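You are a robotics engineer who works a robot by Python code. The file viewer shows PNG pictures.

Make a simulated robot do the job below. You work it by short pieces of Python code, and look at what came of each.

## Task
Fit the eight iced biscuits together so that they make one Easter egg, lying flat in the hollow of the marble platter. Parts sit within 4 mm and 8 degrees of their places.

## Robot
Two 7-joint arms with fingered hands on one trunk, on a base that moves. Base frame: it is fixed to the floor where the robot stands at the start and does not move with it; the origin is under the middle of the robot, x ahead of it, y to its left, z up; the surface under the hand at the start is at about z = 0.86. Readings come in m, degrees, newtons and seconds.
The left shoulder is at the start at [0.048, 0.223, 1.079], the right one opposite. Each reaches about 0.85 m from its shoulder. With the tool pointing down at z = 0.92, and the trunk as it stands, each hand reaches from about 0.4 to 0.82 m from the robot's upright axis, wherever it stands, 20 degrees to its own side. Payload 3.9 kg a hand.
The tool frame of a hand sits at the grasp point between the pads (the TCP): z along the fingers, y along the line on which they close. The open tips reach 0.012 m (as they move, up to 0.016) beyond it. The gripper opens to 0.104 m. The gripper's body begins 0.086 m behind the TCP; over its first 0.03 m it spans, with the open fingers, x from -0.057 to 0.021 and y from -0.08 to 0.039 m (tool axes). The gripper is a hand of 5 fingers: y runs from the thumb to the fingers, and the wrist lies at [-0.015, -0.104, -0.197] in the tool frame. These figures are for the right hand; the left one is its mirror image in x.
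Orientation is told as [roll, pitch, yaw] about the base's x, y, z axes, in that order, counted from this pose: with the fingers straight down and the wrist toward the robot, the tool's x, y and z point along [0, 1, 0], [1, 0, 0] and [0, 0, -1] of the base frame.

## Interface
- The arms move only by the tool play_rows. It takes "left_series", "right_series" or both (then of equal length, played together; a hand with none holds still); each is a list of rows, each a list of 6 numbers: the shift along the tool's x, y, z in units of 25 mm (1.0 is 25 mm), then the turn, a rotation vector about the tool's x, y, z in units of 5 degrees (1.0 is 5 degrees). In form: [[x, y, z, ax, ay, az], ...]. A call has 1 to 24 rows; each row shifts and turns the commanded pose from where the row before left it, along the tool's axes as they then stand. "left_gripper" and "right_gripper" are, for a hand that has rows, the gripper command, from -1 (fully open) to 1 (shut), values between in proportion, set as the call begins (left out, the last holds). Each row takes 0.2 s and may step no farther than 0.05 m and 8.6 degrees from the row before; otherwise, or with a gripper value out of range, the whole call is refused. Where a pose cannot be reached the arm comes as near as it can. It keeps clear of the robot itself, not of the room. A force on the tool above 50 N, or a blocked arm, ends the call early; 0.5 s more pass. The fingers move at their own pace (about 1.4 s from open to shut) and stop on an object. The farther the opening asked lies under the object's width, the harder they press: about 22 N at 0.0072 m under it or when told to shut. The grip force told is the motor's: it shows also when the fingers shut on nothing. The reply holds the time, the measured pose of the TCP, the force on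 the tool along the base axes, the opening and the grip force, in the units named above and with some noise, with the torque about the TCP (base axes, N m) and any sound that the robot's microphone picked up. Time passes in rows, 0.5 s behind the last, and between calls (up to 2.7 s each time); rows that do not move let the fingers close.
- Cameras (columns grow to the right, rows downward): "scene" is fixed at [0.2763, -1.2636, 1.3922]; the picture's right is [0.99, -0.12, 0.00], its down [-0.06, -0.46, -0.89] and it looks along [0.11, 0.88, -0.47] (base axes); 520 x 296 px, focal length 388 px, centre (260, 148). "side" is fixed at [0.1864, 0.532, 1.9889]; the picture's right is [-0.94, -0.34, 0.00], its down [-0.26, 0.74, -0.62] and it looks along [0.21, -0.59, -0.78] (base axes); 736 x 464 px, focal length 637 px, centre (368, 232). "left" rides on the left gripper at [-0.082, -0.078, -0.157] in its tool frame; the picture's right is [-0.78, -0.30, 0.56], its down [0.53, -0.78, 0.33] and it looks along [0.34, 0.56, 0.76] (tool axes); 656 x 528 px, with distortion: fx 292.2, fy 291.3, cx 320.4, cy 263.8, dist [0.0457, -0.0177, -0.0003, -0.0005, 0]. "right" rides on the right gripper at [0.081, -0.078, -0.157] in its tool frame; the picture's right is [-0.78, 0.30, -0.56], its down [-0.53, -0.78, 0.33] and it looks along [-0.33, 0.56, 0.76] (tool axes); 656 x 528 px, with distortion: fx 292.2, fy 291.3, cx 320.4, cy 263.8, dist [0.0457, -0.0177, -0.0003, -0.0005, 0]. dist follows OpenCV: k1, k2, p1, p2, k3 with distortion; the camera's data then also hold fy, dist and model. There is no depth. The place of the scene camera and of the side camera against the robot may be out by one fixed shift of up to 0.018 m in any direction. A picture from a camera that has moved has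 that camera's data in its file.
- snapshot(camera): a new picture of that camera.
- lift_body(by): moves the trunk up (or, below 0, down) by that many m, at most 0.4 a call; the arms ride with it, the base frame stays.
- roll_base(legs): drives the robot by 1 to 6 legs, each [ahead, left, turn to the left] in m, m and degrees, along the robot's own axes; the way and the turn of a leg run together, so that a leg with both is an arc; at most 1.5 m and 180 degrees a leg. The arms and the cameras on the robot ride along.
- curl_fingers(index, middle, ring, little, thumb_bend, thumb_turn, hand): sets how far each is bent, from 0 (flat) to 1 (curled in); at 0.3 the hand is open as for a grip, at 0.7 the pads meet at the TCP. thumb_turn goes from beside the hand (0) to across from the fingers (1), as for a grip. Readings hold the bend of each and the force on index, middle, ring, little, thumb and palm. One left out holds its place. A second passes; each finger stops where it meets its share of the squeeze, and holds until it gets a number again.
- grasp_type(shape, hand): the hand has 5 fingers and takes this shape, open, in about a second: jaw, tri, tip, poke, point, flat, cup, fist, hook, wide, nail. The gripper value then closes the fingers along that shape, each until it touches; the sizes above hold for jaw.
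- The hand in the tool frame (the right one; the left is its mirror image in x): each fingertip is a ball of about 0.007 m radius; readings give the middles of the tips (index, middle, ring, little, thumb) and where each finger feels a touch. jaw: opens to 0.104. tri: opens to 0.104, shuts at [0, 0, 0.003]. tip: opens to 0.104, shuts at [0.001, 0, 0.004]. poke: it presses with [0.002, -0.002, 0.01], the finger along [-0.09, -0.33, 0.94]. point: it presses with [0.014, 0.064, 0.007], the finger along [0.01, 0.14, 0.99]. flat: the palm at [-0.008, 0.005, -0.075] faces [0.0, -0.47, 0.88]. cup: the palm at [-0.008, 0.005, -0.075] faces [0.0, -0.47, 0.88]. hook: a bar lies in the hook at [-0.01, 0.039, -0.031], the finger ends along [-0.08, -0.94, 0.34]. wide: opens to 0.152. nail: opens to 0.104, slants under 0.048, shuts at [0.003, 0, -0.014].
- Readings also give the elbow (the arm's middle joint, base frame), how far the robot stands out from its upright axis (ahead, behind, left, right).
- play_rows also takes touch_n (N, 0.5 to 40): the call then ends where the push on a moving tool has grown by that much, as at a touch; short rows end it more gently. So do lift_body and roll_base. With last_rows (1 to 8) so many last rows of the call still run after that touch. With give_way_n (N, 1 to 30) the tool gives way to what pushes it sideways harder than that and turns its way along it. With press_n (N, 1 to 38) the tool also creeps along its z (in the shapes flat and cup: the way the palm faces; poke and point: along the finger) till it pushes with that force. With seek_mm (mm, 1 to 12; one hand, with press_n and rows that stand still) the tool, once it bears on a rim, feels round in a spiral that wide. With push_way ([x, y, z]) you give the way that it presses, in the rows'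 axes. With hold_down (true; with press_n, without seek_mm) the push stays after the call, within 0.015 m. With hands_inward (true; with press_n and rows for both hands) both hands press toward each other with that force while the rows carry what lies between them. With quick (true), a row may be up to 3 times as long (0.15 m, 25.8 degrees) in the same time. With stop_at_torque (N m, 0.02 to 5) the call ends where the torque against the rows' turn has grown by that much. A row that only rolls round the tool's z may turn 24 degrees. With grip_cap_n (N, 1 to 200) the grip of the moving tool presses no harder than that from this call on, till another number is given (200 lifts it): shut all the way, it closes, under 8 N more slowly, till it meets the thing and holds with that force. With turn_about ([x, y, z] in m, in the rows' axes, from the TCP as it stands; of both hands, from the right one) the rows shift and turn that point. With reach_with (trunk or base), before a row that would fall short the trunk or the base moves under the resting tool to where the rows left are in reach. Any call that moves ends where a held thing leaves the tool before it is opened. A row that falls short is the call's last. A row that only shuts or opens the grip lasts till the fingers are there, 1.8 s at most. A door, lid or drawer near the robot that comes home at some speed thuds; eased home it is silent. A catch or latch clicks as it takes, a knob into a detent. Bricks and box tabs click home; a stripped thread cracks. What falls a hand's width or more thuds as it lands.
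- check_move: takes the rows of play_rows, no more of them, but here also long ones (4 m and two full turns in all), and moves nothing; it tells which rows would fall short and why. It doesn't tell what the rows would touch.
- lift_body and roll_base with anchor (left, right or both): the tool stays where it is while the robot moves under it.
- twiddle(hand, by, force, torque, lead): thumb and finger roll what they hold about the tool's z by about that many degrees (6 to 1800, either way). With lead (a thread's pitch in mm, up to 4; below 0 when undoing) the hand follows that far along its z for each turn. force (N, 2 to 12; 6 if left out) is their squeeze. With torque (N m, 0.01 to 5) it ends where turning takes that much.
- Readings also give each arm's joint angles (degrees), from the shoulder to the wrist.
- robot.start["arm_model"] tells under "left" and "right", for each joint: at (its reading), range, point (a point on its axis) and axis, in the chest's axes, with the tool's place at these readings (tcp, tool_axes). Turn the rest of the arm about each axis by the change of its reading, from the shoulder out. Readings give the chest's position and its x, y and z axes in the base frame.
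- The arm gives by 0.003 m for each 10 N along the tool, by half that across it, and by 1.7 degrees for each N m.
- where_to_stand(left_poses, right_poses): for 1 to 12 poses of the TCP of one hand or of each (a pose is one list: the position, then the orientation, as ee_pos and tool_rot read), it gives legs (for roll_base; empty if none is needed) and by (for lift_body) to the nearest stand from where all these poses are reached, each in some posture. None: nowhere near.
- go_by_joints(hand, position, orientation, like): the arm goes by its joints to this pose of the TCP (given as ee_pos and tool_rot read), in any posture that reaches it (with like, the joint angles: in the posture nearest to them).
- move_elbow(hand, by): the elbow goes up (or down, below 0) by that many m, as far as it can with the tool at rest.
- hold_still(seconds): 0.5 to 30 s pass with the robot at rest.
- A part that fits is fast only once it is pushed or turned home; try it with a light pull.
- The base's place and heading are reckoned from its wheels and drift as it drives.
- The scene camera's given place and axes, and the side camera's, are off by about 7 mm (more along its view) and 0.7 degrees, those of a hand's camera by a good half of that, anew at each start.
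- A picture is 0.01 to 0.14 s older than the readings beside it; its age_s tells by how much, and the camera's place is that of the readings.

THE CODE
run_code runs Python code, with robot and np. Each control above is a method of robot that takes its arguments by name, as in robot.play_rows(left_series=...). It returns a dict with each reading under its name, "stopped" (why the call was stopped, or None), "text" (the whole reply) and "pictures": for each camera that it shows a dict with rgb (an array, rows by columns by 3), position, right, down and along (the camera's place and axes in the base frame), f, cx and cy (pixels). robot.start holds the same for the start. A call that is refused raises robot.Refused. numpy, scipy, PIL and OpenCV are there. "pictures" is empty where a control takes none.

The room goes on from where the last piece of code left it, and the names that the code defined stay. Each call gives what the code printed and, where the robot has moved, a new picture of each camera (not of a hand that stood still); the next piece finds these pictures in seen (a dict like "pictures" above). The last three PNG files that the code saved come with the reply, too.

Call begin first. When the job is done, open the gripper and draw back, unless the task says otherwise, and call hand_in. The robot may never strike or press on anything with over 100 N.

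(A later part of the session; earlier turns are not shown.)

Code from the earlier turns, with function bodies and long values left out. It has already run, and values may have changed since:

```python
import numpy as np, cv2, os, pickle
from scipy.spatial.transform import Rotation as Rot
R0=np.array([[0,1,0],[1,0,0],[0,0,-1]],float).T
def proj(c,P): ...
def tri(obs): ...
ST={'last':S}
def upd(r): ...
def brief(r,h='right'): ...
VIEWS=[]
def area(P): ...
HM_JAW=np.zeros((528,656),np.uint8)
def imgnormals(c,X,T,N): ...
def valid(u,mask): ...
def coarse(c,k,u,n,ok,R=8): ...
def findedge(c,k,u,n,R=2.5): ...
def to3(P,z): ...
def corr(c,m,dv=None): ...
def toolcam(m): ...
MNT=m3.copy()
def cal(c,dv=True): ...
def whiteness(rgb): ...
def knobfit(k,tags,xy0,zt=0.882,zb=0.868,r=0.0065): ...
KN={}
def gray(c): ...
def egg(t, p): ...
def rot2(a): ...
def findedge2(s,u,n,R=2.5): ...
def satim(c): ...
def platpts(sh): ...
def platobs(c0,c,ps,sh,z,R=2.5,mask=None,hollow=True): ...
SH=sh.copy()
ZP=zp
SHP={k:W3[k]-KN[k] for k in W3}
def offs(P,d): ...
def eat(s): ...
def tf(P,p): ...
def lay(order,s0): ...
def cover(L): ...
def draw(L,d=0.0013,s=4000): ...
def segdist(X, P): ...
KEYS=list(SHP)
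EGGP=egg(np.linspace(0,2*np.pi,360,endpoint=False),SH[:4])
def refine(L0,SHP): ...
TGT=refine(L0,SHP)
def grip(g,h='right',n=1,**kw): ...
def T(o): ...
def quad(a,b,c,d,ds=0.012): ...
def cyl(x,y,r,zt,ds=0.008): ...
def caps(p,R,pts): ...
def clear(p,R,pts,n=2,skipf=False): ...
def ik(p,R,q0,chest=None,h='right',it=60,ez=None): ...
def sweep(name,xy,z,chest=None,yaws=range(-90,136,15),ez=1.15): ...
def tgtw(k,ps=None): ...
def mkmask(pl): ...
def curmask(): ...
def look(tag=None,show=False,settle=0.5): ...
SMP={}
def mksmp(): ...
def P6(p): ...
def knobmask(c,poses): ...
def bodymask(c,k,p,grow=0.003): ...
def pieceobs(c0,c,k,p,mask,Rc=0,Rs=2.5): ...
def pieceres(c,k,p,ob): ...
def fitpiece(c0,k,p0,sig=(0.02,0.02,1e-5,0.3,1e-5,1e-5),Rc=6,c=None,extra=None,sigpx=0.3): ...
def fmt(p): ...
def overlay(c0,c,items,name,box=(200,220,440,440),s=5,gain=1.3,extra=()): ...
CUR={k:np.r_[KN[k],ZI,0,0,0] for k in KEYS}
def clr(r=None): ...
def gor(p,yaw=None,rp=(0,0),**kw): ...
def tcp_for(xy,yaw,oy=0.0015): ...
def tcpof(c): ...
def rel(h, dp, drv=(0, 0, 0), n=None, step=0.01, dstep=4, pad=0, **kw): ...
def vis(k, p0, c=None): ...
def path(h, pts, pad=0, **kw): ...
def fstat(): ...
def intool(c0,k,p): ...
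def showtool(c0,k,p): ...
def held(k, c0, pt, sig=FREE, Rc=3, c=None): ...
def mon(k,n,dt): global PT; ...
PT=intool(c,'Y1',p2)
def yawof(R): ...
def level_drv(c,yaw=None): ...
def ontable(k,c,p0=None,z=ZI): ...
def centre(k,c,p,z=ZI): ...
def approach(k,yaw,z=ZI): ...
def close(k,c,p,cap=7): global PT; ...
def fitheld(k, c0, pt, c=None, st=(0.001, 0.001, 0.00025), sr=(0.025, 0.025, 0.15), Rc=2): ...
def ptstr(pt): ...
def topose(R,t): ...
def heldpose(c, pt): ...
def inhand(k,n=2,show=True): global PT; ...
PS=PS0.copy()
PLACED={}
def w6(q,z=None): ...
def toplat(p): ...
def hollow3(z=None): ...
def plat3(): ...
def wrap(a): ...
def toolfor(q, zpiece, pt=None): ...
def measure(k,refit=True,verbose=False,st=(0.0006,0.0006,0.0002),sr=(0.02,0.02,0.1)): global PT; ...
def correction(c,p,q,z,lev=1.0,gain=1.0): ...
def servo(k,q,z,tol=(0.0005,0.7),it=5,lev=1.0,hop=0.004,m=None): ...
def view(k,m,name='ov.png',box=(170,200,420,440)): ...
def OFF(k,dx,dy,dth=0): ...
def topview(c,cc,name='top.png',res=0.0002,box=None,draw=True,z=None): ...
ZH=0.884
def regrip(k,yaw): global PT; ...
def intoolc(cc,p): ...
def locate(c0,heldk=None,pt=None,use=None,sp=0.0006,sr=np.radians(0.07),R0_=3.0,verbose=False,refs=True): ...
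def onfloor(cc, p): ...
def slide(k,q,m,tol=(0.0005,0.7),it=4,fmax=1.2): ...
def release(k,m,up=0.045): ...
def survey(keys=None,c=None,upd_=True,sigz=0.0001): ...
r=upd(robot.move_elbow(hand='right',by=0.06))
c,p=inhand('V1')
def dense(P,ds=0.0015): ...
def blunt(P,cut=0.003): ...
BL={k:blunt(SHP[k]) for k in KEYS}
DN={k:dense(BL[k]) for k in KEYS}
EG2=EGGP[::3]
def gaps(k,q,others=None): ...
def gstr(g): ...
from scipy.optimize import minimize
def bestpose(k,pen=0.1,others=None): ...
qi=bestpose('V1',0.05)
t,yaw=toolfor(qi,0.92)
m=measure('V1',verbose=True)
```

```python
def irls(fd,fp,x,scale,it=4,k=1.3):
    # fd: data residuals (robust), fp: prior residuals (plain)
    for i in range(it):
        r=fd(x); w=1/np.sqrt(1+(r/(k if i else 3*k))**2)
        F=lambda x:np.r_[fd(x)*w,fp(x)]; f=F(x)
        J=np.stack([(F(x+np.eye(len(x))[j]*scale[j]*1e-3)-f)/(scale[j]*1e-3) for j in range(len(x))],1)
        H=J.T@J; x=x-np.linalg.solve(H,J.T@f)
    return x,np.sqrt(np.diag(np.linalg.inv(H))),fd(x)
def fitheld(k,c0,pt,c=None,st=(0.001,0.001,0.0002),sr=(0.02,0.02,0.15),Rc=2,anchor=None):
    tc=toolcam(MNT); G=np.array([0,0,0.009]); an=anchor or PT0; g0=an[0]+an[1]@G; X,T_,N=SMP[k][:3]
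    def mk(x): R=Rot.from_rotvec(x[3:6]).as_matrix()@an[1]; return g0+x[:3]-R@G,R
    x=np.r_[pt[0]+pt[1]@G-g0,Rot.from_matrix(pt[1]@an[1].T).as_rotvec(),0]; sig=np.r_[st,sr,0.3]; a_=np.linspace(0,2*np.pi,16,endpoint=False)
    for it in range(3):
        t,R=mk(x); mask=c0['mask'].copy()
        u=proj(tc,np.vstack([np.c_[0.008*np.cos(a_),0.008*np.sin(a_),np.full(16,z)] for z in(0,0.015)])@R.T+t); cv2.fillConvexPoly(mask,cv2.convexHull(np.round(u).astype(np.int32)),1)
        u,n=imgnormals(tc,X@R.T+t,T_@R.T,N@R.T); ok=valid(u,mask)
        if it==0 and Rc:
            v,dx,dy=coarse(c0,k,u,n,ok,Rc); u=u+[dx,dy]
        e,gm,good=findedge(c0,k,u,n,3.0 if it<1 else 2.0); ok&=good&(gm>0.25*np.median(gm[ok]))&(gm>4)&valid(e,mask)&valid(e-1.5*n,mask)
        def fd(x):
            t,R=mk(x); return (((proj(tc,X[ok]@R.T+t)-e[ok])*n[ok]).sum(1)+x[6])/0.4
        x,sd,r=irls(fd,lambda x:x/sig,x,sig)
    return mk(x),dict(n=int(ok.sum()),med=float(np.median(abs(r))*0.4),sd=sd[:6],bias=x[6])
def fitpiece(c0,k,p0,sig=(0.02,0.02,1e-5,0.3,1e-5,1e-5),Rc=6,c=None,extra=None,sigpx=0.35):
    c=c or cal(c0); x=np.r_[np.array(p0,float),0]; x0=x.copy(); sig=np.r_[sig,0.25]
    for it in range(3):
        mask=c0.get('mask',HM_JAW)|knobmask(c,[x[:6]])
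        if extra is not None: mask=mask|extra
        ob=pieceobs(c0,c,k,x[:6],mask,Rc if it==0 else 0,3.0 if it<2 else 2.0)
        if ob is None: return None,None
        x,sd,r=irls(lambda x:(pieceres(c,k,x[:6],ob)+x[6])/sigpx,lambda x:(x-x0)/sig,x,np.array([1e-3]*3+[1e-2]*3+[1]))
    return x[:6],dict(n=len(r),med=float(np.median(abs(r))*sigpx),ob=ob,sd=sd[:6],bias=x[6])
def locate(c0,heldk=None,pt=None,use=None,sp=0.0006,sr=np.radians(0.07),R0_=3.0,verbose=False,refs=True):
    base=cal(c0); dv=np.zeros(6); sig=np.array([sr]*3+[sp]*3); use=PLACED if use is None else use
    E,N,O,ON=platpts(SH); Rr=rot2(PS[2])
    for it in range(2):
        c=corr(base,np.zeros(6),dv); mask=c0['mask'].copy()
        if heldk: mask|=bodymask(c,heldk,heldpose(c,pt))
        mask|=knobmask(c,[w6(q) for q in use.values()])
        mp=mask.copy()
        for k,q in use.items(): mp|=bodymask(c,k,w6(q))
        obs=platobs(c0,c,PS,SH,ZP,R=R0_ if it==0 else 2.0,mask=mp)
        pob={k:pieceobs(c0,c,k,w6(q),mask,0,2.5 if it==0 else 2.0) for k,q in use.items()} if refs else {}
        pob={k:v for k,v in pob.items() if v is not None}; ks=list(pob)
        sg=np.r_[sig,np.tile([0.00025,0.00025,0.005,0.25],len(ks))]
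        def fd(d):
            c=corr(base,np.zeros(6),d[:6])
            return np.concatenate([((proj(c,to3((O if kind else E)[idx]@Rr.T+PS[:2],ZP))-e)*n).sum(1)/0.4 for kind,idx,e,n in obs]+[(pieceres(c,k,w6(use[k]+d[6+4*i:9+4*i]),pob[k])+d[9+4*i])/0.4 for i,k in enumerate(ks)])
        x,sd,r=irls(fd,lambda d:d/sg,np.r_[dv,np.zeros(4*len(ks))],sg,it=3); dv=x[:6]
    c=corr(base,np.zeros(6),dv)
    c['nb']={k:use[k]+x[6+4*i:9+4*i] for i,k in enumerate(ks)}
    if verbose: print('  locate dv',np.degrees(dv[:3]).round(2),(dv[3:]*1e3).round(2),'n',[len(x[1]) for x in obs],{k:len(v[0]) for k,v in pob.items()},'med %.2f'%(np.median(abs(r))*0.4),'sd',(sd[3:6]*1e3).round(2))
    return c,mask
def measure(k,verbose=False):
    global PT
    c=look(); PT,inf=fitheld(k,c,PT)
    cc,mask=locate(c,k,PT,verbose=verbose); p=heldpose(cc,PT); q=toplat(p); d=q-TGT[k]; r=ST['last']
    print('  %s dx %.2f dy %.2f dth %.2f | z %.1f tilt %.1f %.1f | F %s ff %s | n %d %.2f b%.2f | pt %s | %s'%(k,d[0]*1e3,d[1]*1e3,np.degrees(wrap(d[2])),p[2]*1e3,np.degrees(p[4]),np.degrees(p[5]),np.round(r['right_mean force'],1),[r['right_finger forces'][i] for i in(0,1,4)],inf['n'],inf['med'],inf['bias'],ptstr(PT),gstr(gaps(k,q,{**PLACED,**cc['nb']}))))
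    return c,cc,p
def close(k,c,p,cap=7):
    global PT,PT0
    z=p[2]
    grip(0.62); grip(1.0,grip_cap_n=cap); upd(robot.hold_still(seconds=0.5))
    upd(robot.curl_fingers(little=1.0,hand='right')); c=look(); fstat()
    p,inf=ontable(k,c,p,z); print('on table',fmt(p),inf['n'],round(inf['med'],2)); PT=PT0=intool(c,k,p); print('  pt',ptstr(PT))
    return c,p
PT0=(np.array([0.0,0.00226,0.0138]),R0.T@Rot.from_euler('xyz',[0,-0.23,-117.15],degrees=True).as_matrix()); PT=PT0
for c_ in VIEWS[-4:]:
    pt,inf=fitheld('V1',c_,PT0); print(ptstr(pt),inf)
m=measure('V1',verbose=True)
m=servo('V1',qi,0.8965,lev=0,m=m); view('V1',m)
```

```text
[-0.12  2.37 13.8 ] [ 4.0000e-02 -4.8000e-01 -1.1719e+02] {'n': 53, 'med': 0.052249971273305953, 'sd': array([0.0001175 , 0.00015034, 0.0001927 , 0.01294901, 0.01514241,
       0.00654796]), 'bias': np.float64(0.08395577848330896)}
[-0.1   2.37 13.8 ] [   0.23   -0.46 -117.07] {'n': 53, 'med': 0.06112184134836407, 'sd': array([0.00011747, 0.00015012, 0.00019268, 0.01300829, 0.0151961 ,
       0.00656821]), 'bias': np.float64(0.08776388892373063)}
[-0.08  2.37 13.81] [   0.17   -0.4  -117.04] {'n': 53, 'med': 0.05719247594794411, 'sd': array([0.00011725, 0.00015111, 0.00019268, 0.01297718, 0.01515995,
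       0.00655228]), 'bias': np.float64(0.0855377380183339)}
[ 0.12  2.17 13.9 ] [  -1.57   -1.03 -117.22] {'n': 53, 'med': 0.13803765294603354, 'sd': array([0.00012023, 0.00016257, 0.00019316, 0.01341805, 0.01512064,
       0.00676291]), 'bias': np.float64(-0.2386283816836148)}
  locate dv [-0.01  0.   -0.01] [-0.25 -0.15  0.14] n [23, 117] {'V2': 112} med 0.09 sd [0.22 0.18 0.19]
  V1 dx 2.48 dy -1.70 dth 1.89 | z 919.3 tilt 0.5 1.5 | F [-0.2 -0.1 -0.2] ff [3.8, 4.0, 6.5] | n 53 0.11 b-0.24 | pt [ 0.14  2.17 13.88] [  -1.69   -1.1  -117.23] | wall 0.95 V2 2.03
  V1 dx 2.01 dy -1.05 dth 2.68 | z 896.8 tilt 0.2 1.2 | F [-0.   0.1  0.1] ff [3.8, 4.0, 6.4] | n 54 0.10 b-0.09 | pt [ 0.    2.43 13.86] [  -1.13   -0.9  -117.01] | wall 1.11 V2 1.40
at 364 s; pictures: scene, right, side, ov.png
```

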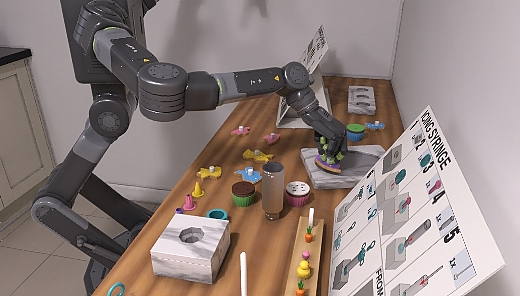

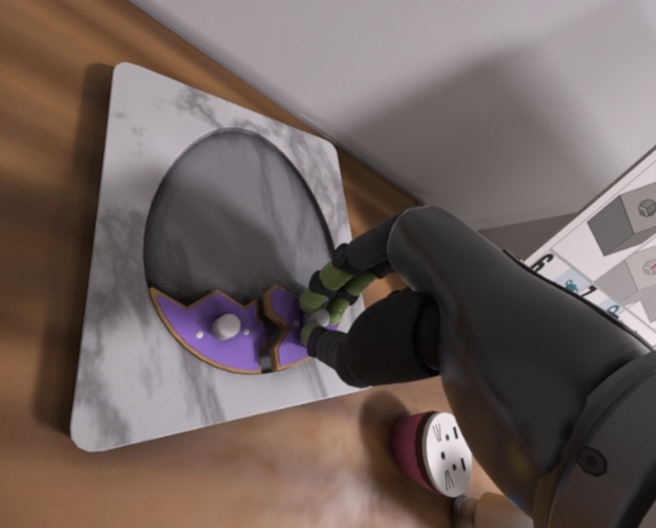

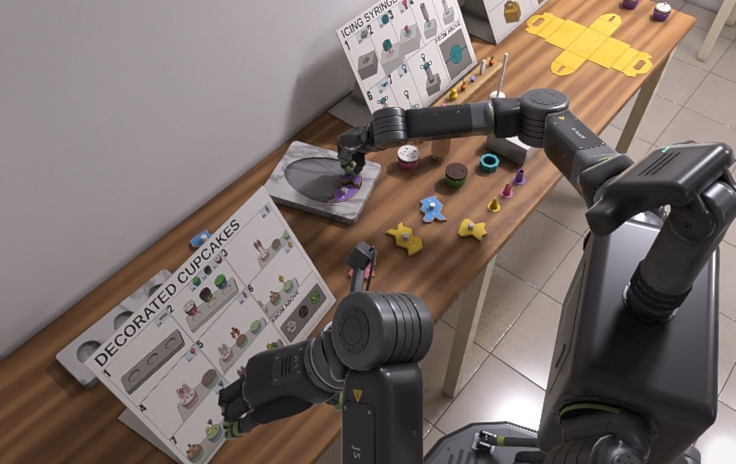

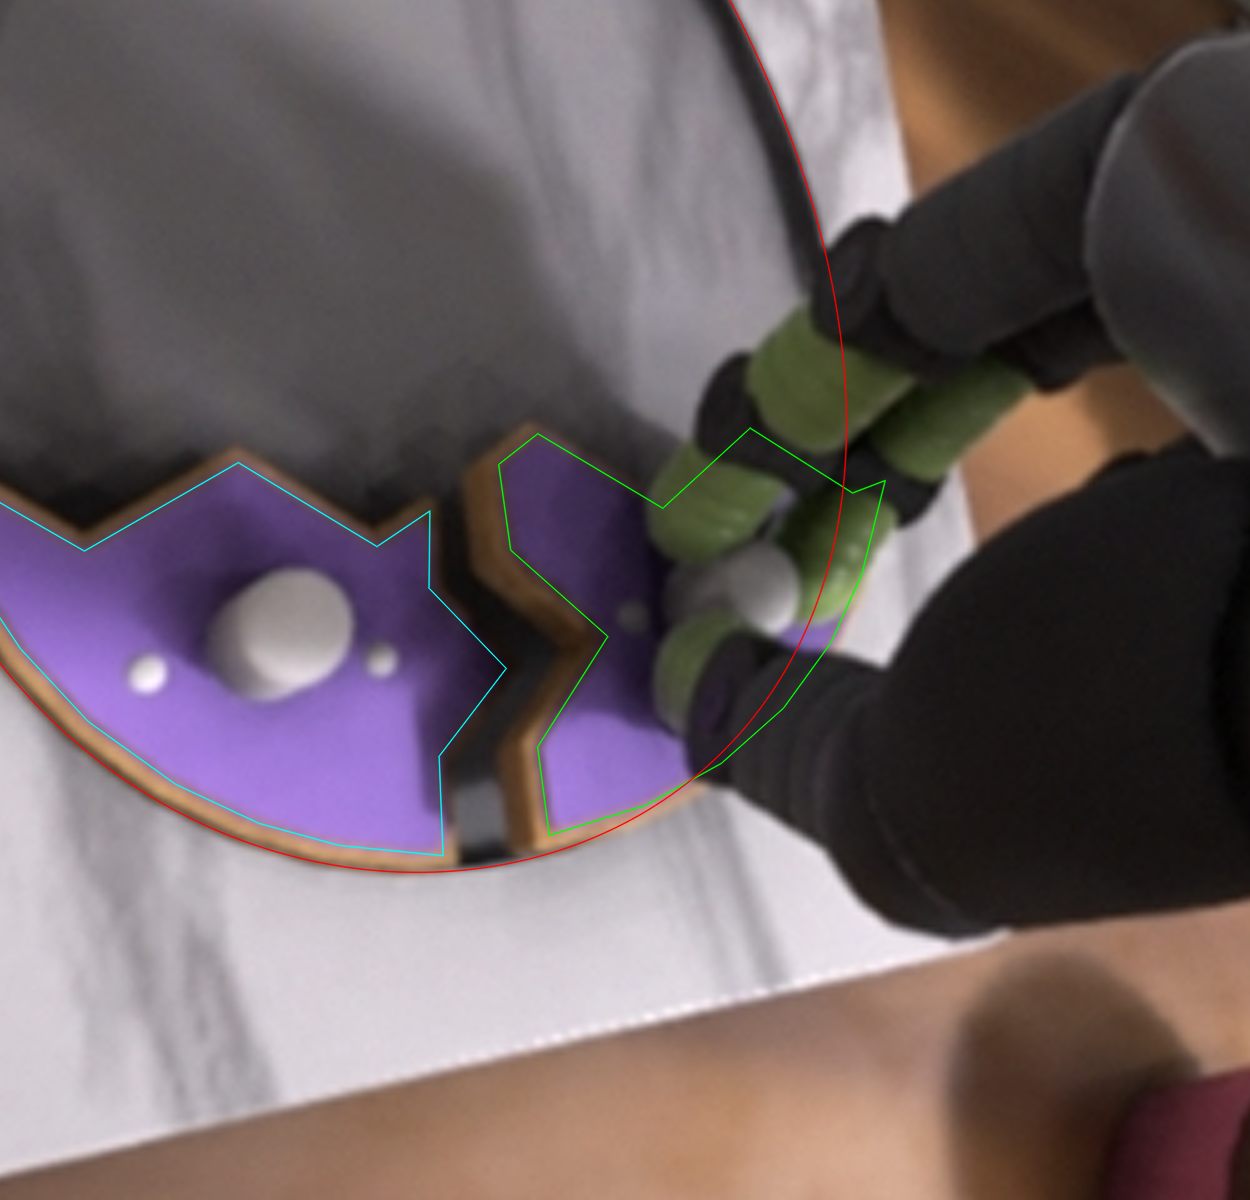

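```python
def lower(k,q,m,fz=0.9,n=14):
    c,cc,p=m; tilt0=p[4:].copy()
    for i in range(n):
        rem=p[2]-ZH
        if rem<0.0004: break
        dp,drv=correction(c,p,q,p[2],0,0.5); dp[2]=-min(0.0022,max(0.0009,rem-0.0002))
        if p[2]<ZH+0.005: dp[:2]*=0.5; drv=drv*0.5
        rel('right',dp,drv,n=2); c,cc,p=measure(k)
        if ST['last']['right_mean force'][2]>fz or np.degrees(np.linalg.norm(p[4:]-tilt0))>3.5: print('contact at',round(p[2]*1e3,1)); break
    return c,cc,p
m=lower('V1',qi,m)
if m[2][2]<ZH+0.0015: m=slide('V1',OFF('V1',-0.3,-0.1),m)
view('V1',m)
```

```text
V1 dx 2.61 dy -0.97 dth 2.75 | z 894.4 tilt -0.0 1.1 | F [-0.3  0.1 -0.4] ff [3.8, 4.0, 6.4] | n 54 0.09 b-0.06 | pt [-0.04  2.5  13.85] [  -0.94   -0.96 -116.94] | wall 1.68 V2 1.35
  V1 dx 2.10 dy -0.66 dth 2.25 | z 892.0 tilt 0.3 1.0 | F [ 0.   0.  -0.4] ff [3.8, 3.9, 6.4] | n 54 0.10 b-0.09 | pt [ 0.02  2.42 13.85] [  -1.23   -0.71 -116.95] | wall 1.41 V2 1.17
  V1 dx 2.89 dy -1.18 dth 2.20 | z 890.3 tilt 0.1 1.1 | F [ 0.3 -0.1 -0.2] ff [3.7, 4.1, 6.4] | n 54 0.08 b-0.06 | pt [-0.07  2.47 13.84] [  -0.99   -0.88 -117.  ] | wall 1.74 V2 1.36
  V1 dx 2.45 dy -1.65 dth 2.18 | z 888.1 tilt 0.1 1.1 | F [ 0.1 -0.1 -0.4] ff [3.7, 3.9, 6.4] | n 54 0.09 b-0.06 | pt [-0.09  2.47 13.84] [  -1.04   -0.89 -117.02] | wall 1.13 V2 1.97
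  V1 dx 2.11 dy -1.05 dth 2.09 | z 886.1 tilt 0.5 1.2 | F [0.  0.1 0.1] ff [3.7, 4.0, 6.4] | n 54 0.09 b-0.06 | pt [-0.04  2.41 13.83] [  -1.39   -0.76 -117.11] | wall 1.48 V2 1.59
  V1 dx 2.62 dy -1.53 dth 2.01 | z 884.1 tilt 0.5 1.0 | F [ 0.  -0.5 -0.1] ff [3.8, 3.8, 6.3] | n 53 0.09 b-0.04 | pt [-0.08  2.48 13.82] [  -1.26   -0.56 -117.2 ] | wall 1.22 V2 1.74
  V1 dx -0.32 dy -0.01 dth -0.53 | z 884.7 tilt 0.7 1.0 | F [ 0.2 -0.1 -0. ] ff [4.0, 4.1, 6.3] | n 53 0.10 b-0.08 | pt [-0.    2.51 13.84] [  -1.32   -0.5  -117.91] | wall 0.20 V2 1.25
at 374 s; pictures: scene, right, side, ov.png
```

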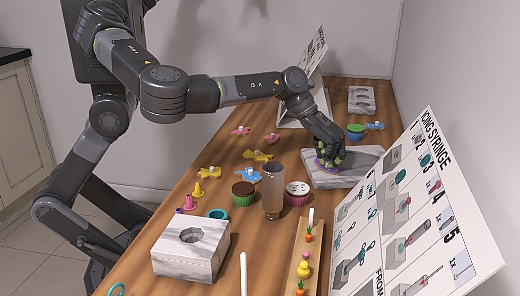

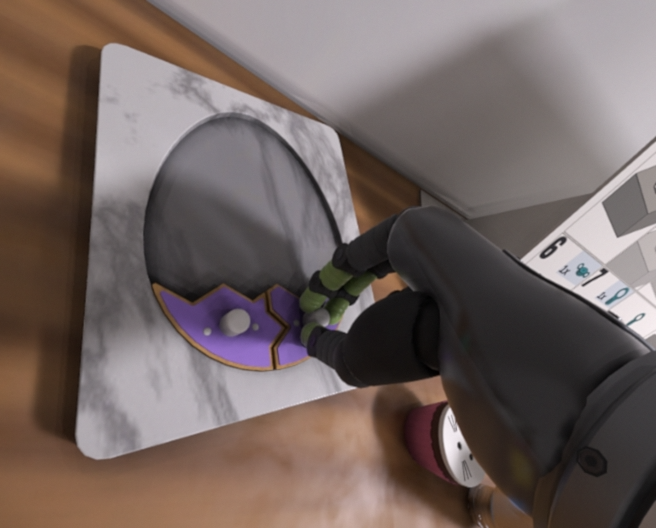

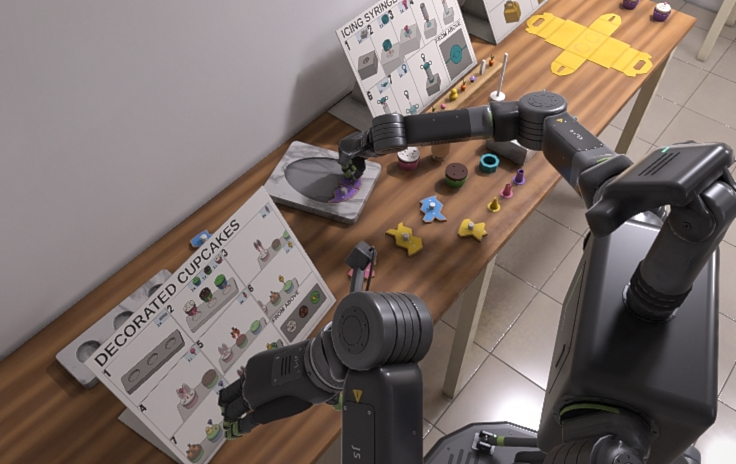

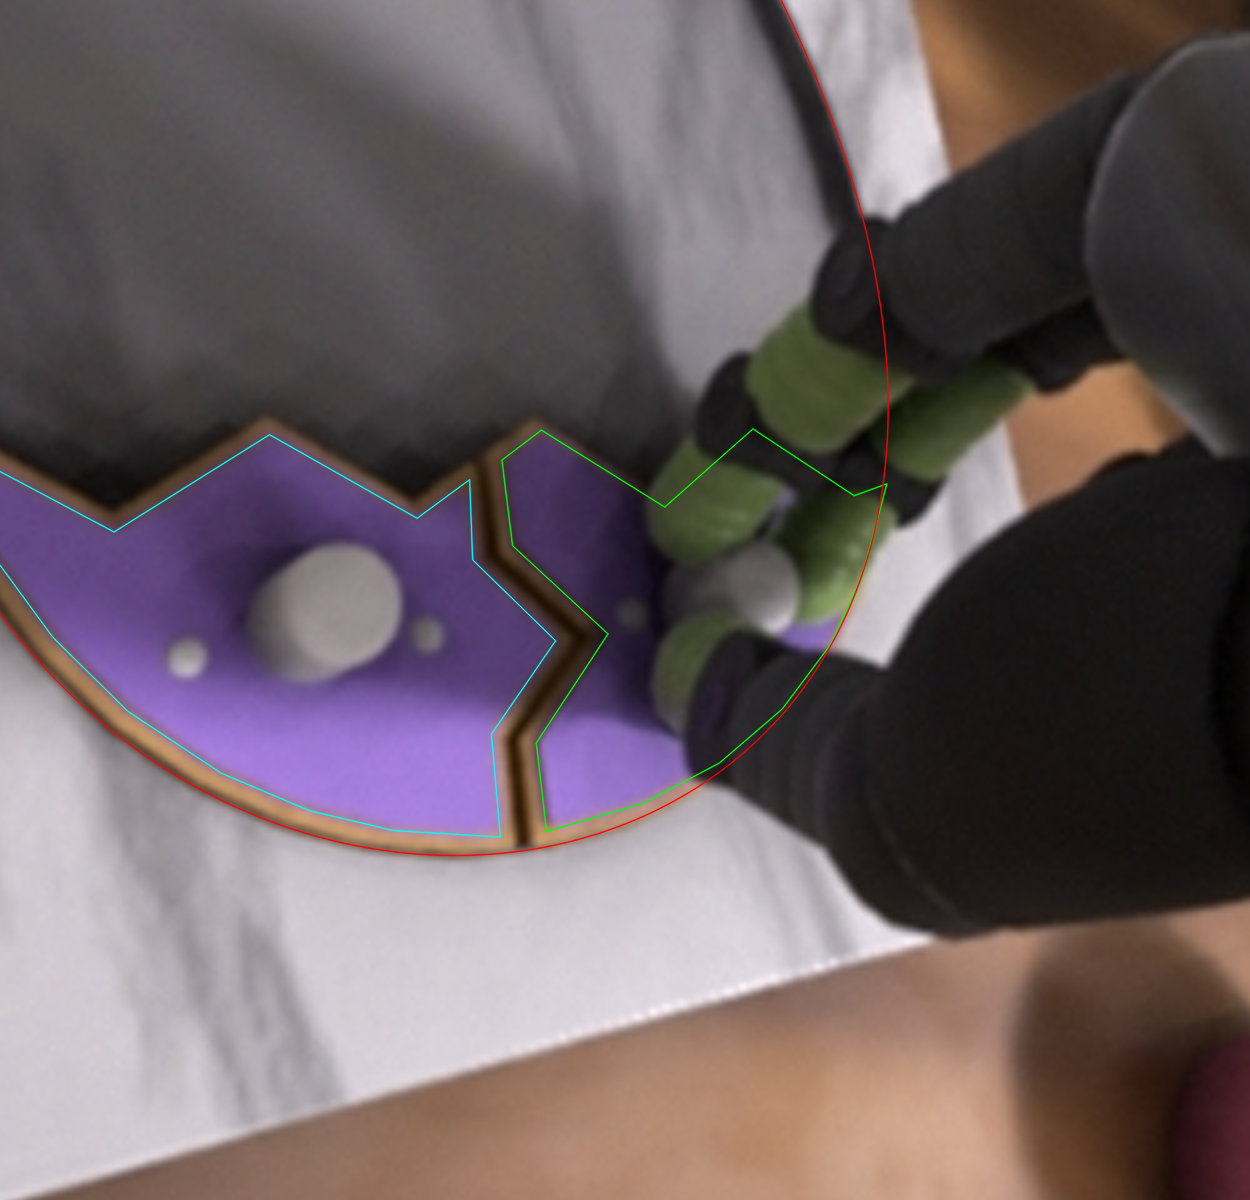

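```python
def setdown(k,m):
    for i in range(3):
        if m[2][2]<ZH+0.0003 or ST['last']['right_mean force'][2]>0.5: break
        rel('right',(0,0,-0.0008),n=1); m=measure(k)
    return m
m=setdown('V1',m); release('V1',m)
gor([0.61,-0.45,0.96],-12); c,cc,o=survey(); topview(c,cc)
def hover(k,yaw,z=0.935):
    gor([*tcp_for(CUR[k][:2],yaw),0.98],yaw); gor([*tcp_for(CUR[k][:2],yaw),z],yaw,step=0.015); grip(0.45)
hover('Y1',38)
c,p=approach('Y1',38); c,p=close('Y1',c,p)
rel('right',(0,0,0.008),n=3); c,p=inhand('Y1')
```

```text
V1 dx -0.35 dy -0.14 dth -0.72 | z 884.5 tilt 0.9 1.1 | F [0.6 0.1 0.4] ff [4.1, 4.2, 6.4] | n 53 0.08 b-0.06 | pt [ 0.04  2.52 13.82] [  -1.53   -0.41 -118.09] | wall -0.02 V2 1.44
  V1 dx -0.41 dy -0.44 dth -0.59 | z 883.5 tilt 0.5 0.2 | F [0.3 0.4 1.1] ff [4.2, 4.4, 6.3] | n 53 0.08 b-0.01 | pt [1.000e-02 2.690e+00 1.383e+01] [-9.0000e-01  9.0000e-02 -1.1797e+02] | wall -0.25 V2 1.73
  w 0.015 gf 0.0 ff [0.4, 0.1, 0.1, 0.0, 0.6, 0.1] F [-0.07, 0.01, 1.07] tips [[0.0092, 0.0148, 0.004], [-0.0084, 0.0148, 0.0046], [0.0002, -0.0154, 0.0026]] touch [[0.0067, 0.0175, 0.0121], None, None, None, [0.0022, -0.0181, 0.0123]] 
  w 0.0242 gf 5.9 ff [0.1, 0.1, 0.0, 0.0, 0.6, 0.0] F [-0.13, 0.13, 0.69] tips [[0.009, 0.0196, 0.0041], [-0.0082, 0.0175, 0.0043], [0.0001, -0.0215, 0.0025]] touch [None, None, None, None, [0.0043, -0.0236, 0.0127]] 
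STOPPED stopped in row 2 (right hand): the held thing left the tool; the commanded pose is now the measured one
t 382.2 stop None pos [0.6093, -0.45, 0.9602] rot [0.1, 0.2, -11.9] F [-0.1, -0.1, 0.6] w 0.0352 gf 0.1 q [69.9, 55.9, -63.7, 70.7, 60.2, -60.3, 27.2] elb [0.203, -0.4846, 1.1448]
   clear [(0.091, 'knuck', 'syrsign'), (0.093, 'curl', 'syrsign')]
  locate dv [-0.03  0.    0.02] [0.85 0.45 0.04] n [14, 108] {} med 0.07 sd [0.21 0.24 0.14]
  V2 dx 0.15 dy 0.84 dth -0.57 z 884.0 n 115 med 0.11 sd [0.03 0.04 0.1  0.07] 
  V1 dx -0.42 dy -0.04 dth -0.52 z 884.0 n 119 med 0.13 sd [0.03 0.05 0.1  0.08] 
t 386.0 stop None pos [0.4004, -0.3037, 0.9795] rot [-0.3, -0.1, 37.8] F [-0.1, -0.1, 0.1] w 0.0352 gf 0.0 q [59.0, 82.2, -61.7, 120.3, 84.8, -52.0, -0.7] elb [0.0705, -0.5454, 1.1832]
   clear [(0.175, 'thumb', 'brown'), (0.184, 'fing', 'cupsign')]
t 387.0 stop None pos [0.399, -0.3059, 0.9352] rot [-0.2, -0.1, 38.2] F [-0.1, -0.2, 0.7] w 0.0352 gf 0.1 q [54.0, 81.5, -64.7, 118.7, 80.9, -45.5, -2.0] elb [0.0737, -0.544, 1.1734]
   clear [(0.158, 'thumb', 'brown'), (0.163, 'hand', 'brown')]
seen [401.0 -303.9 868.0 mm, th 0.83, tilt 0.00 -0.00] 125 0.08
  in tool [-0.53  0.57 33.54] rpy [ 3.000e-02 -2.800e-01 -3.734e+01]
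  in tool [-0.32  0.33 15.02] rpy [-3.000e-02  1.700e-01 -3.702e+01]
clear [(0.136, 'hand', 'brown'), (0.145, 'fore', 'table')]
  w 0.0269 gf 0.1 ff [0.0, 0.1, 0.1, 0.0, 0.1, 0.0] F [0.06, 0.01, -0.22] tips [[0.0091, 0.0209, 0.0036], [-0.0095, 0.0229, 0.0032], [0.0001, -0.022, 0.0033]] touch None 
  w 0.0062 gf 5.8 ff [2.6, 3.2, 0.0, 0.0, 5.6, 0.2] F [0.11, 0.35, 0.66] tips [[0.0092, 0.0105, 0.0056], [-0.0099, 0.0103, 0.0051], [0.0003, -0.0098, 0.0038]] touch [[0.0045, 0.0064, 0.005], [-0.0048, 0.006, 0.0055], None, None, [0.0003, -0.0038, 0.0034]] 
on table [402.6 -302.2 868.1 mm, th 3.33, tilt -0.00 0.00] 65 0.08
  pt [-0.07  2.04 15.26] [ 3.000e-02  2.100e-01 -3.436e+01]
  held [-0.05  2.03 15.25] [ -0.     0.44 -34.45] 64 0.07 [0.11 0.14 0.2  0.78 0.71 0.33] [2.5, 3.1, 0.0, 0.0, 5.5, 0.0]
  held [1.000e-02 1.860e+00 1.525e+01] [ -0.14   0.97 -34.71] 64 0.08 [0.11 0.14 0.2  0.77 0.72 0.33] [2.5, 3.0, 0.0, 0.0, 5.5, 0.0]
  at [400.5 -303.1 875.1 mm, th 3.13, tilt -0.07 0.57]
at 399 s; pictures: scene, right, side, top.png, ov.png
```

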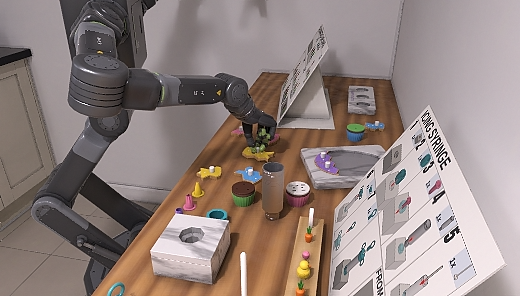

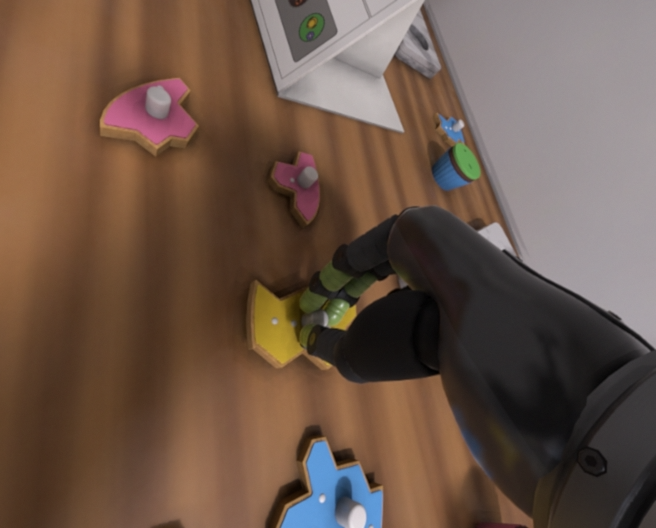

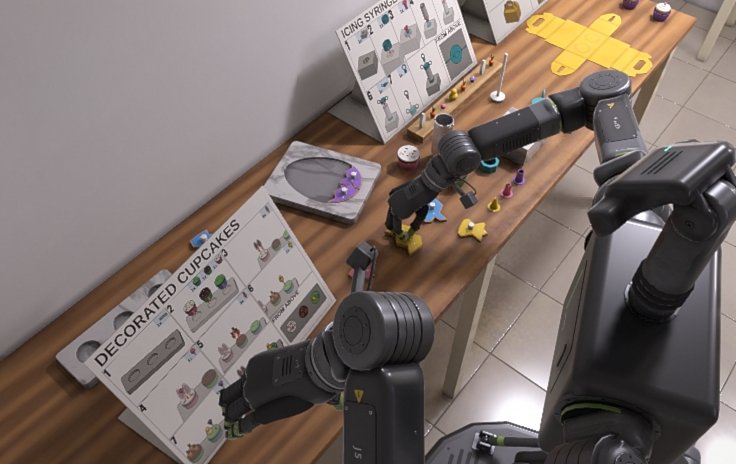

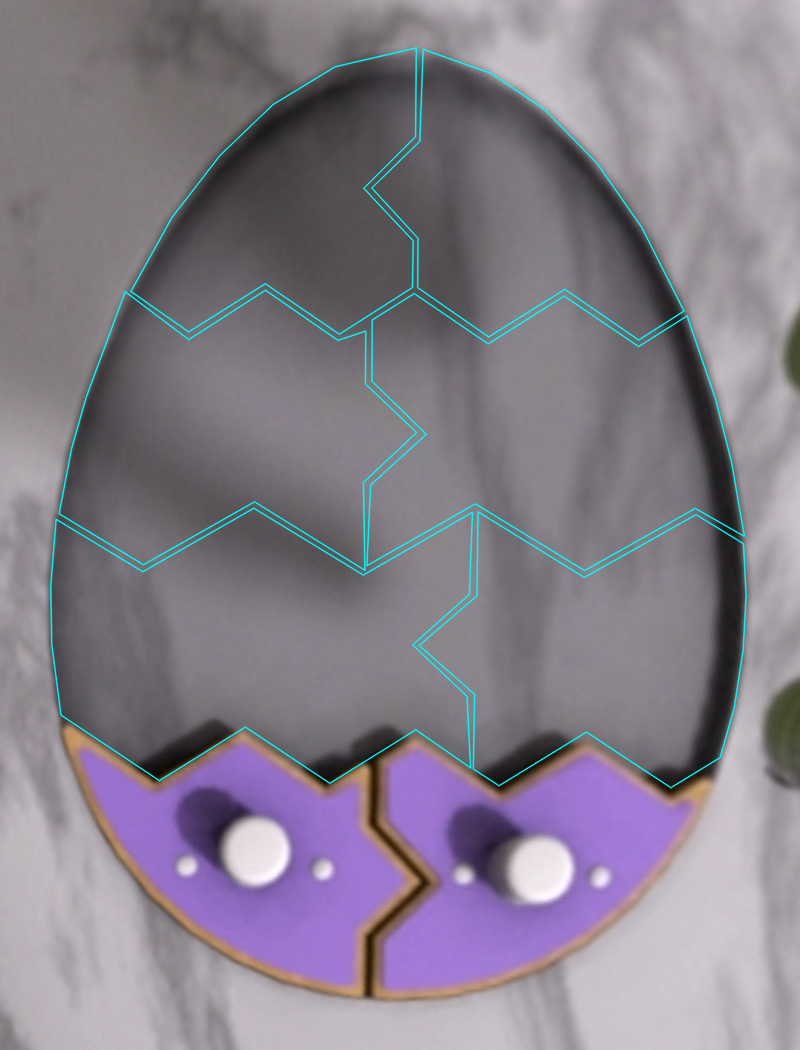

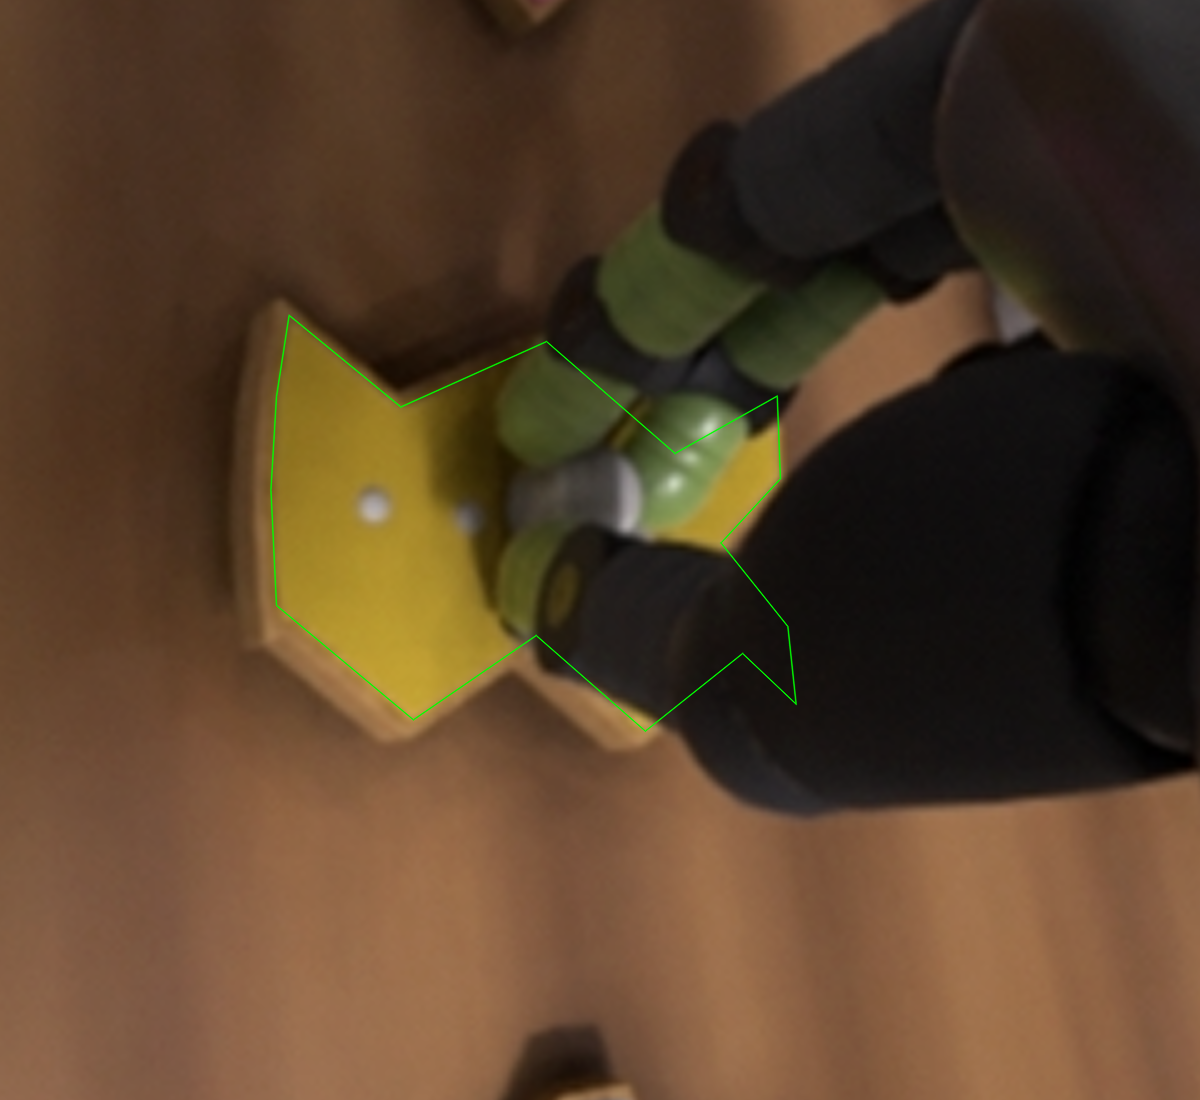

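```python
def carry(k,qi,via=()):
    t,yaw=toolfor(qi,0.918); print('to',t.round(4),round(yaw,1))
    rel('right',(0,0,0.06),step=0.015)
    for p_,y_ in via: gor(p_,y_,step=0.02)
    gor([t[0],t[1],0.96],yaw,step=0.02); gor(t,yaw,step=0.012)
    return measure(k,verbose=True)
def setdown(k,m):
    for i in range(2):
        if m[2][2]<ZH+0.0007 or ST['last']['right_mean force'][2]>0.5: break
        rel('right',(0,0,-0.0007),n=1); m=measure(k)
    return m
qi=bestpose('Y1',0.12)
m=carry('Y1',qi)
m=servo('Y1',qi,0.8965,lev=0,m=m); view('Y1',m)
```

```text
best Y1 [ 1.73 -0.89 -1.21] wall 1.67 V2 1.65 V1 2.01
to [ 0.6148 -0.371   0.9333] -22.6
t 402.7 stop None pos [0.6159, -0.3695, 0.9591] rot [0.2, 0.3, -22.3] F [0.4, -0.3, -0.3] w 0.0061 gf 5.6 q [70.3, 48.8, -65.0, 78.3, 46.9, -71.5, 51.4] elb [0.2355, -0.4547, 1.1344]
   clear [(0.101, 'cam', 'cupsign'), (0.141, 'fing', 'green')]
t 404.5 stop None pos [0.6134, -0.3713, 0.9347] rot [-0.3, 0.2, -22.9] F [0.2, -0.4, -0.2] w 0.0061 gf 5.1 q [67.7, 48.5, -65.4, 77.8, 44.8, -69.2, 52.9] elb [0.2309, -0.4584, 1.1248]
   clear [(0.099, 'cam', 'cupsign'), (0.137, 'fing', 'green')]
  locate dv [ 0.09 -0.03  0.01] [-0.02 -0.23 -0.12] n [29, 67] {'V2': 105, 'V1': 70} med 0.09 sd [0.23 0.18 0.17]
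  Y1 dx 1.45 dy -1.74 dth -1.31 | z 919.4 tilt 0.1 0.7 | F [ 0.2 -0.  -0.3] ff [2.6, 3.2, 5.4] | n 64 0.08 b0.16 | pt [-0.11  2.22 15.24] [ -0.28   0.54 -34.38] | wall 2.43 V2 1.31 V1 1.59
  Y1 dx 1.81 dy -0.91 dth -1.50 | z 897.0 tilt 0.2 1.0 | F [-0.1 -0.1 -0. ] ff [2.6, 3.2, 5.4] | n 64 0.09 b0.15 | pt [-0.15  2.12 15.24] [ -0.46   0.73 -34.62] | wall 1.67 V2 2.12 V1 1.77
at 407 s; pictures: scene, right, side, ov.png
```

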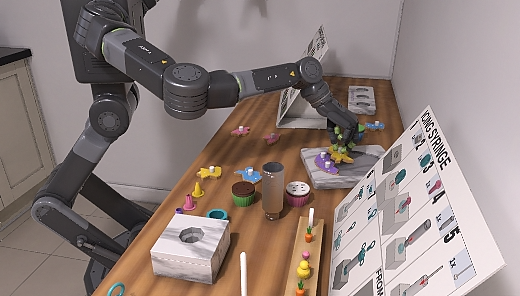

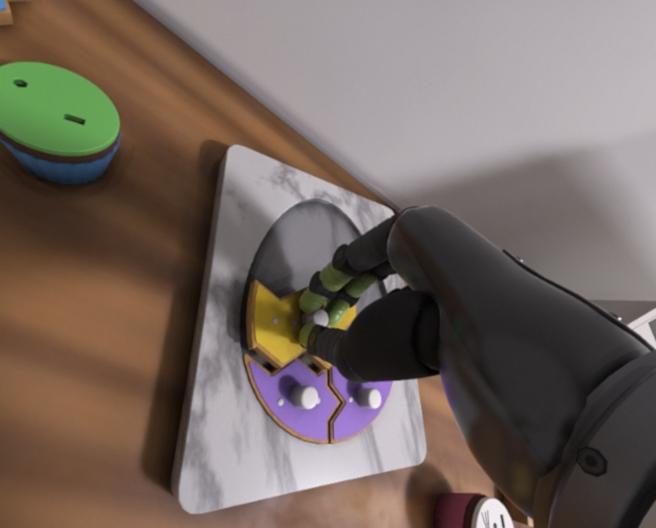

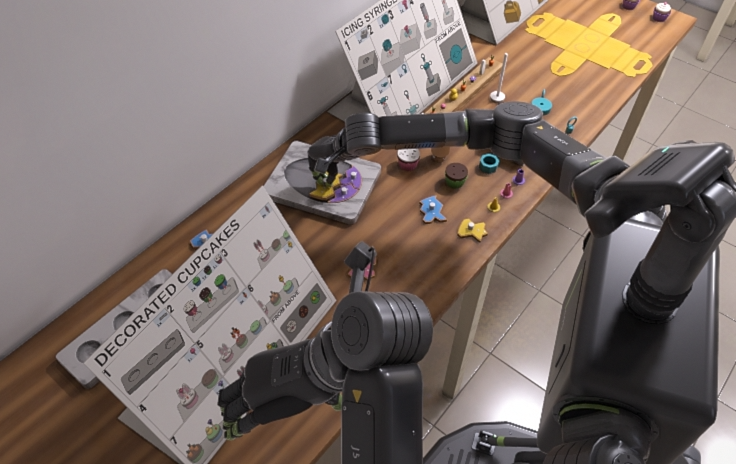

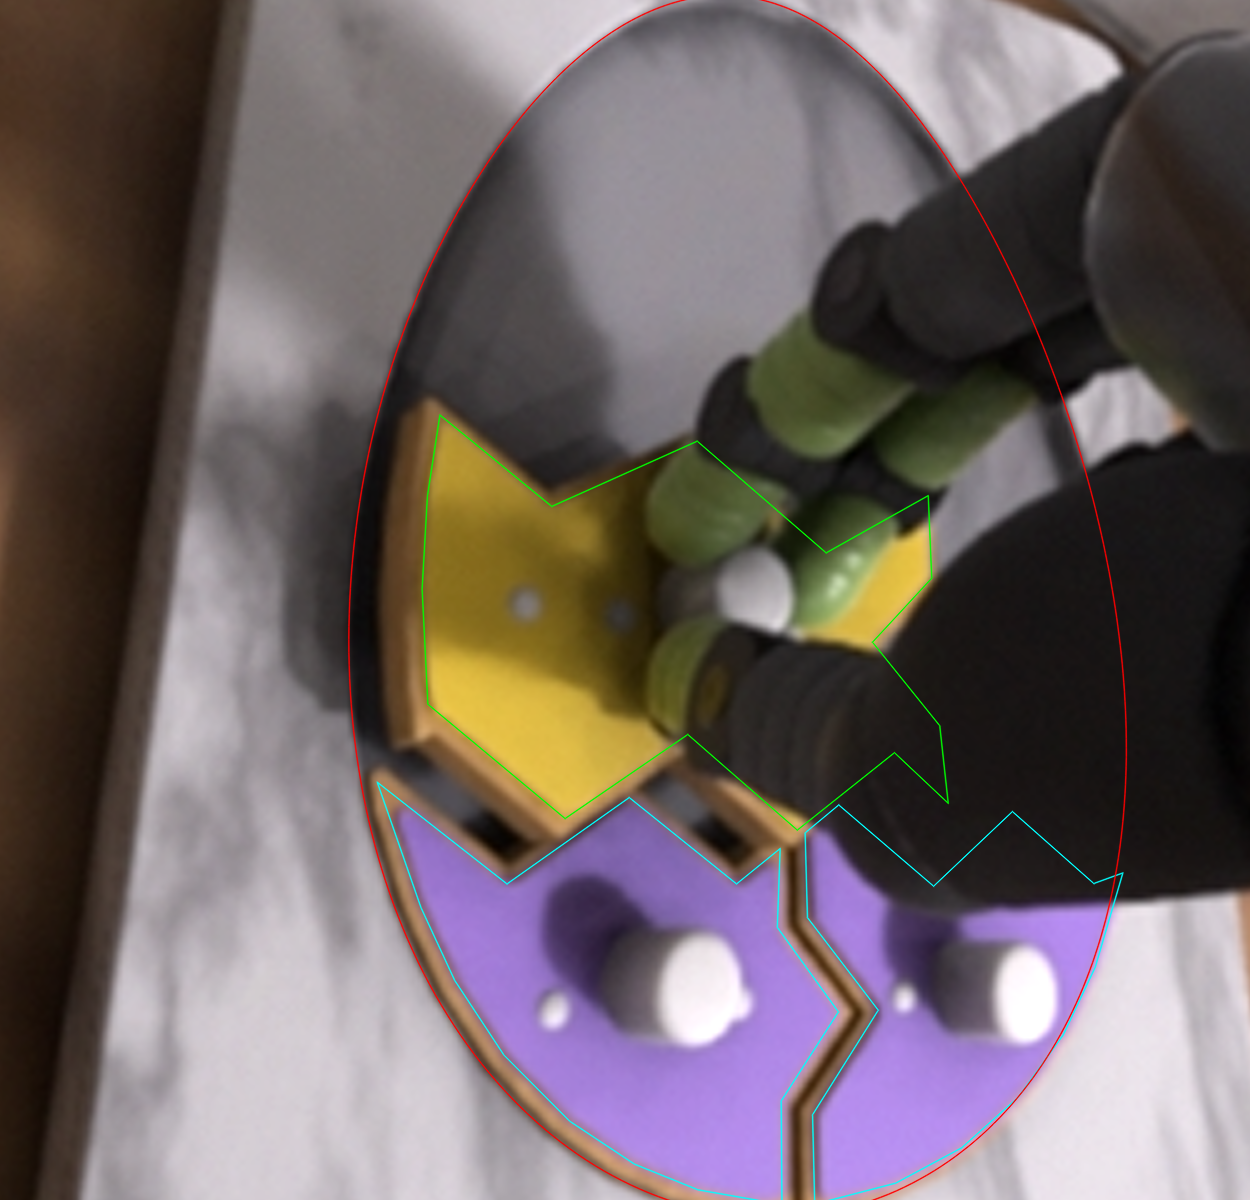

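```python
def snug(k,want=0.3,pen=0.03,aim=(-1.0,0.0)):
    # pose packed toward the blunt end and the wall, keeping `want` mm from everything
    def f(x):
        g=np.array(list(gaps(k,OFF(k,*x)).values()))*1e3
        return (np.clip(want-g,0,None)**2).sum()*10+0.3*((x[0]-aim[0])**2+(x[1]-aim[1])**2+(0.8*x[2])**2)
    o=minimize(f,[0,0,0],method='Nelder-Mead',options=dict(initial_simplex=np.array([[0,0,0],[-.6,0,0],[0,.5,0],[0,0,-.5]]),xatol=0.02,fatol=0.002))
    q=OFF(k,*o.x); print('snug',k,o.x.round(2),gstr(gaps(k,q))); return q
qs=snug('Y1',0.25,aim=(-1.0,0.8))
m=lower('Y1',qi,m)
if m[2][2]<ZH+0.0015: m=slide('Y1',qs,m)
view('Y1',m)
```

```text
snug Y1 [-0.5   0.22 -0.15] wall 0.23 V2 0.24 V1 0.41
  Y1 dx 1.98 dy -1.05 dth -1.38 | z 894.7 tilt 0.1 0.7 | F [ 0.2  0.  -0.4] ff [2.6, 3.3, 5.4] | n 64 0.10 b0.13 | pt [-0.1   2.19 15.25] [ -0.3    0.55 -34.5 ] | wall 1.84 V2 2.23 V1 2.15
  Y1 dx 1.02 dy -0.92 dth -1.32 | z 893.3 tilt 0.2 0.6 | F [ 0.1  0.  -0.3] ff [2.6, 3.4, 5.3] | n 64 0.06 b0.15 | pt [-0.15  2.18 15.25] [ -0.17   0.56 -34.43] | wall 1.54 V2 1.47 V1 1.32
  Y1 dx 1.72 dy -1.01 dth -0.82 | z 890.6 tilt 0.4 0.6 | F [-0.2  0.1 -0.2] ff [2.6, 3.4, 5.4] | n 64 0.10 b0.11 | pt [-0.02  2.18 15.25] [ -0.04   0.75 -34.42] | wall 1.68 V2 2.03 V1 2.39
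  Y1 dx 2.02 dy -1.38 dth -1.20 | z 888.1 tilt 0.2 -0.1 | F [ 0.4 -0.2 -0. ] ff [2.6, 3.3, 5.4] | n 64 0.07 b0.09 | pt [-0.11  2.28 15.25] [  0.08   0.35 -34.33] | wall 2.12 V2 2.09 V1 2.38
  Y1 dx 1.97 dy -1.45 dth -1.42 | z 885.8 tilt 0.1 0.3 | F [ 0.1  0.2 -0.4] ff [2.6, 3.3, 5.4] | n 64 0.07 b0.06 | pt [-0.1   2.16 15.25] [ -0.22   0.52 -34.58] | wall 2.24 V2 2.01 V1 2.22
  Y1 dx 2.17 dy -1.35 dth -1.29 | z 884.4 tilt -0.1 0.3 | F [ 0.1 -0.1 -0.3] ff [2.6, 3.5, 5.3] | n 64 0.08 b0.06 | pt [-0.11  2.24 15.25] [ -0.33   0.35 -34.43] | wall 2.09 V2 2.21 V1 2.47
  Y1 dx -0.64 dy -0.14 dth -0.46 | z 885.2 tilt 0.3 0.4 | F [ 0.1 -0.3 -0.5] ff [2.7, 3.4, 5.3] | n 64 0.09 b0.04 | pt [-0.07  2.16 15.25] [ -0.17   0.68 -34.61] | wall 0.51 V2 0.44 V1 0.39
at 416 s; pictures: scene, right, side, ov.png
```

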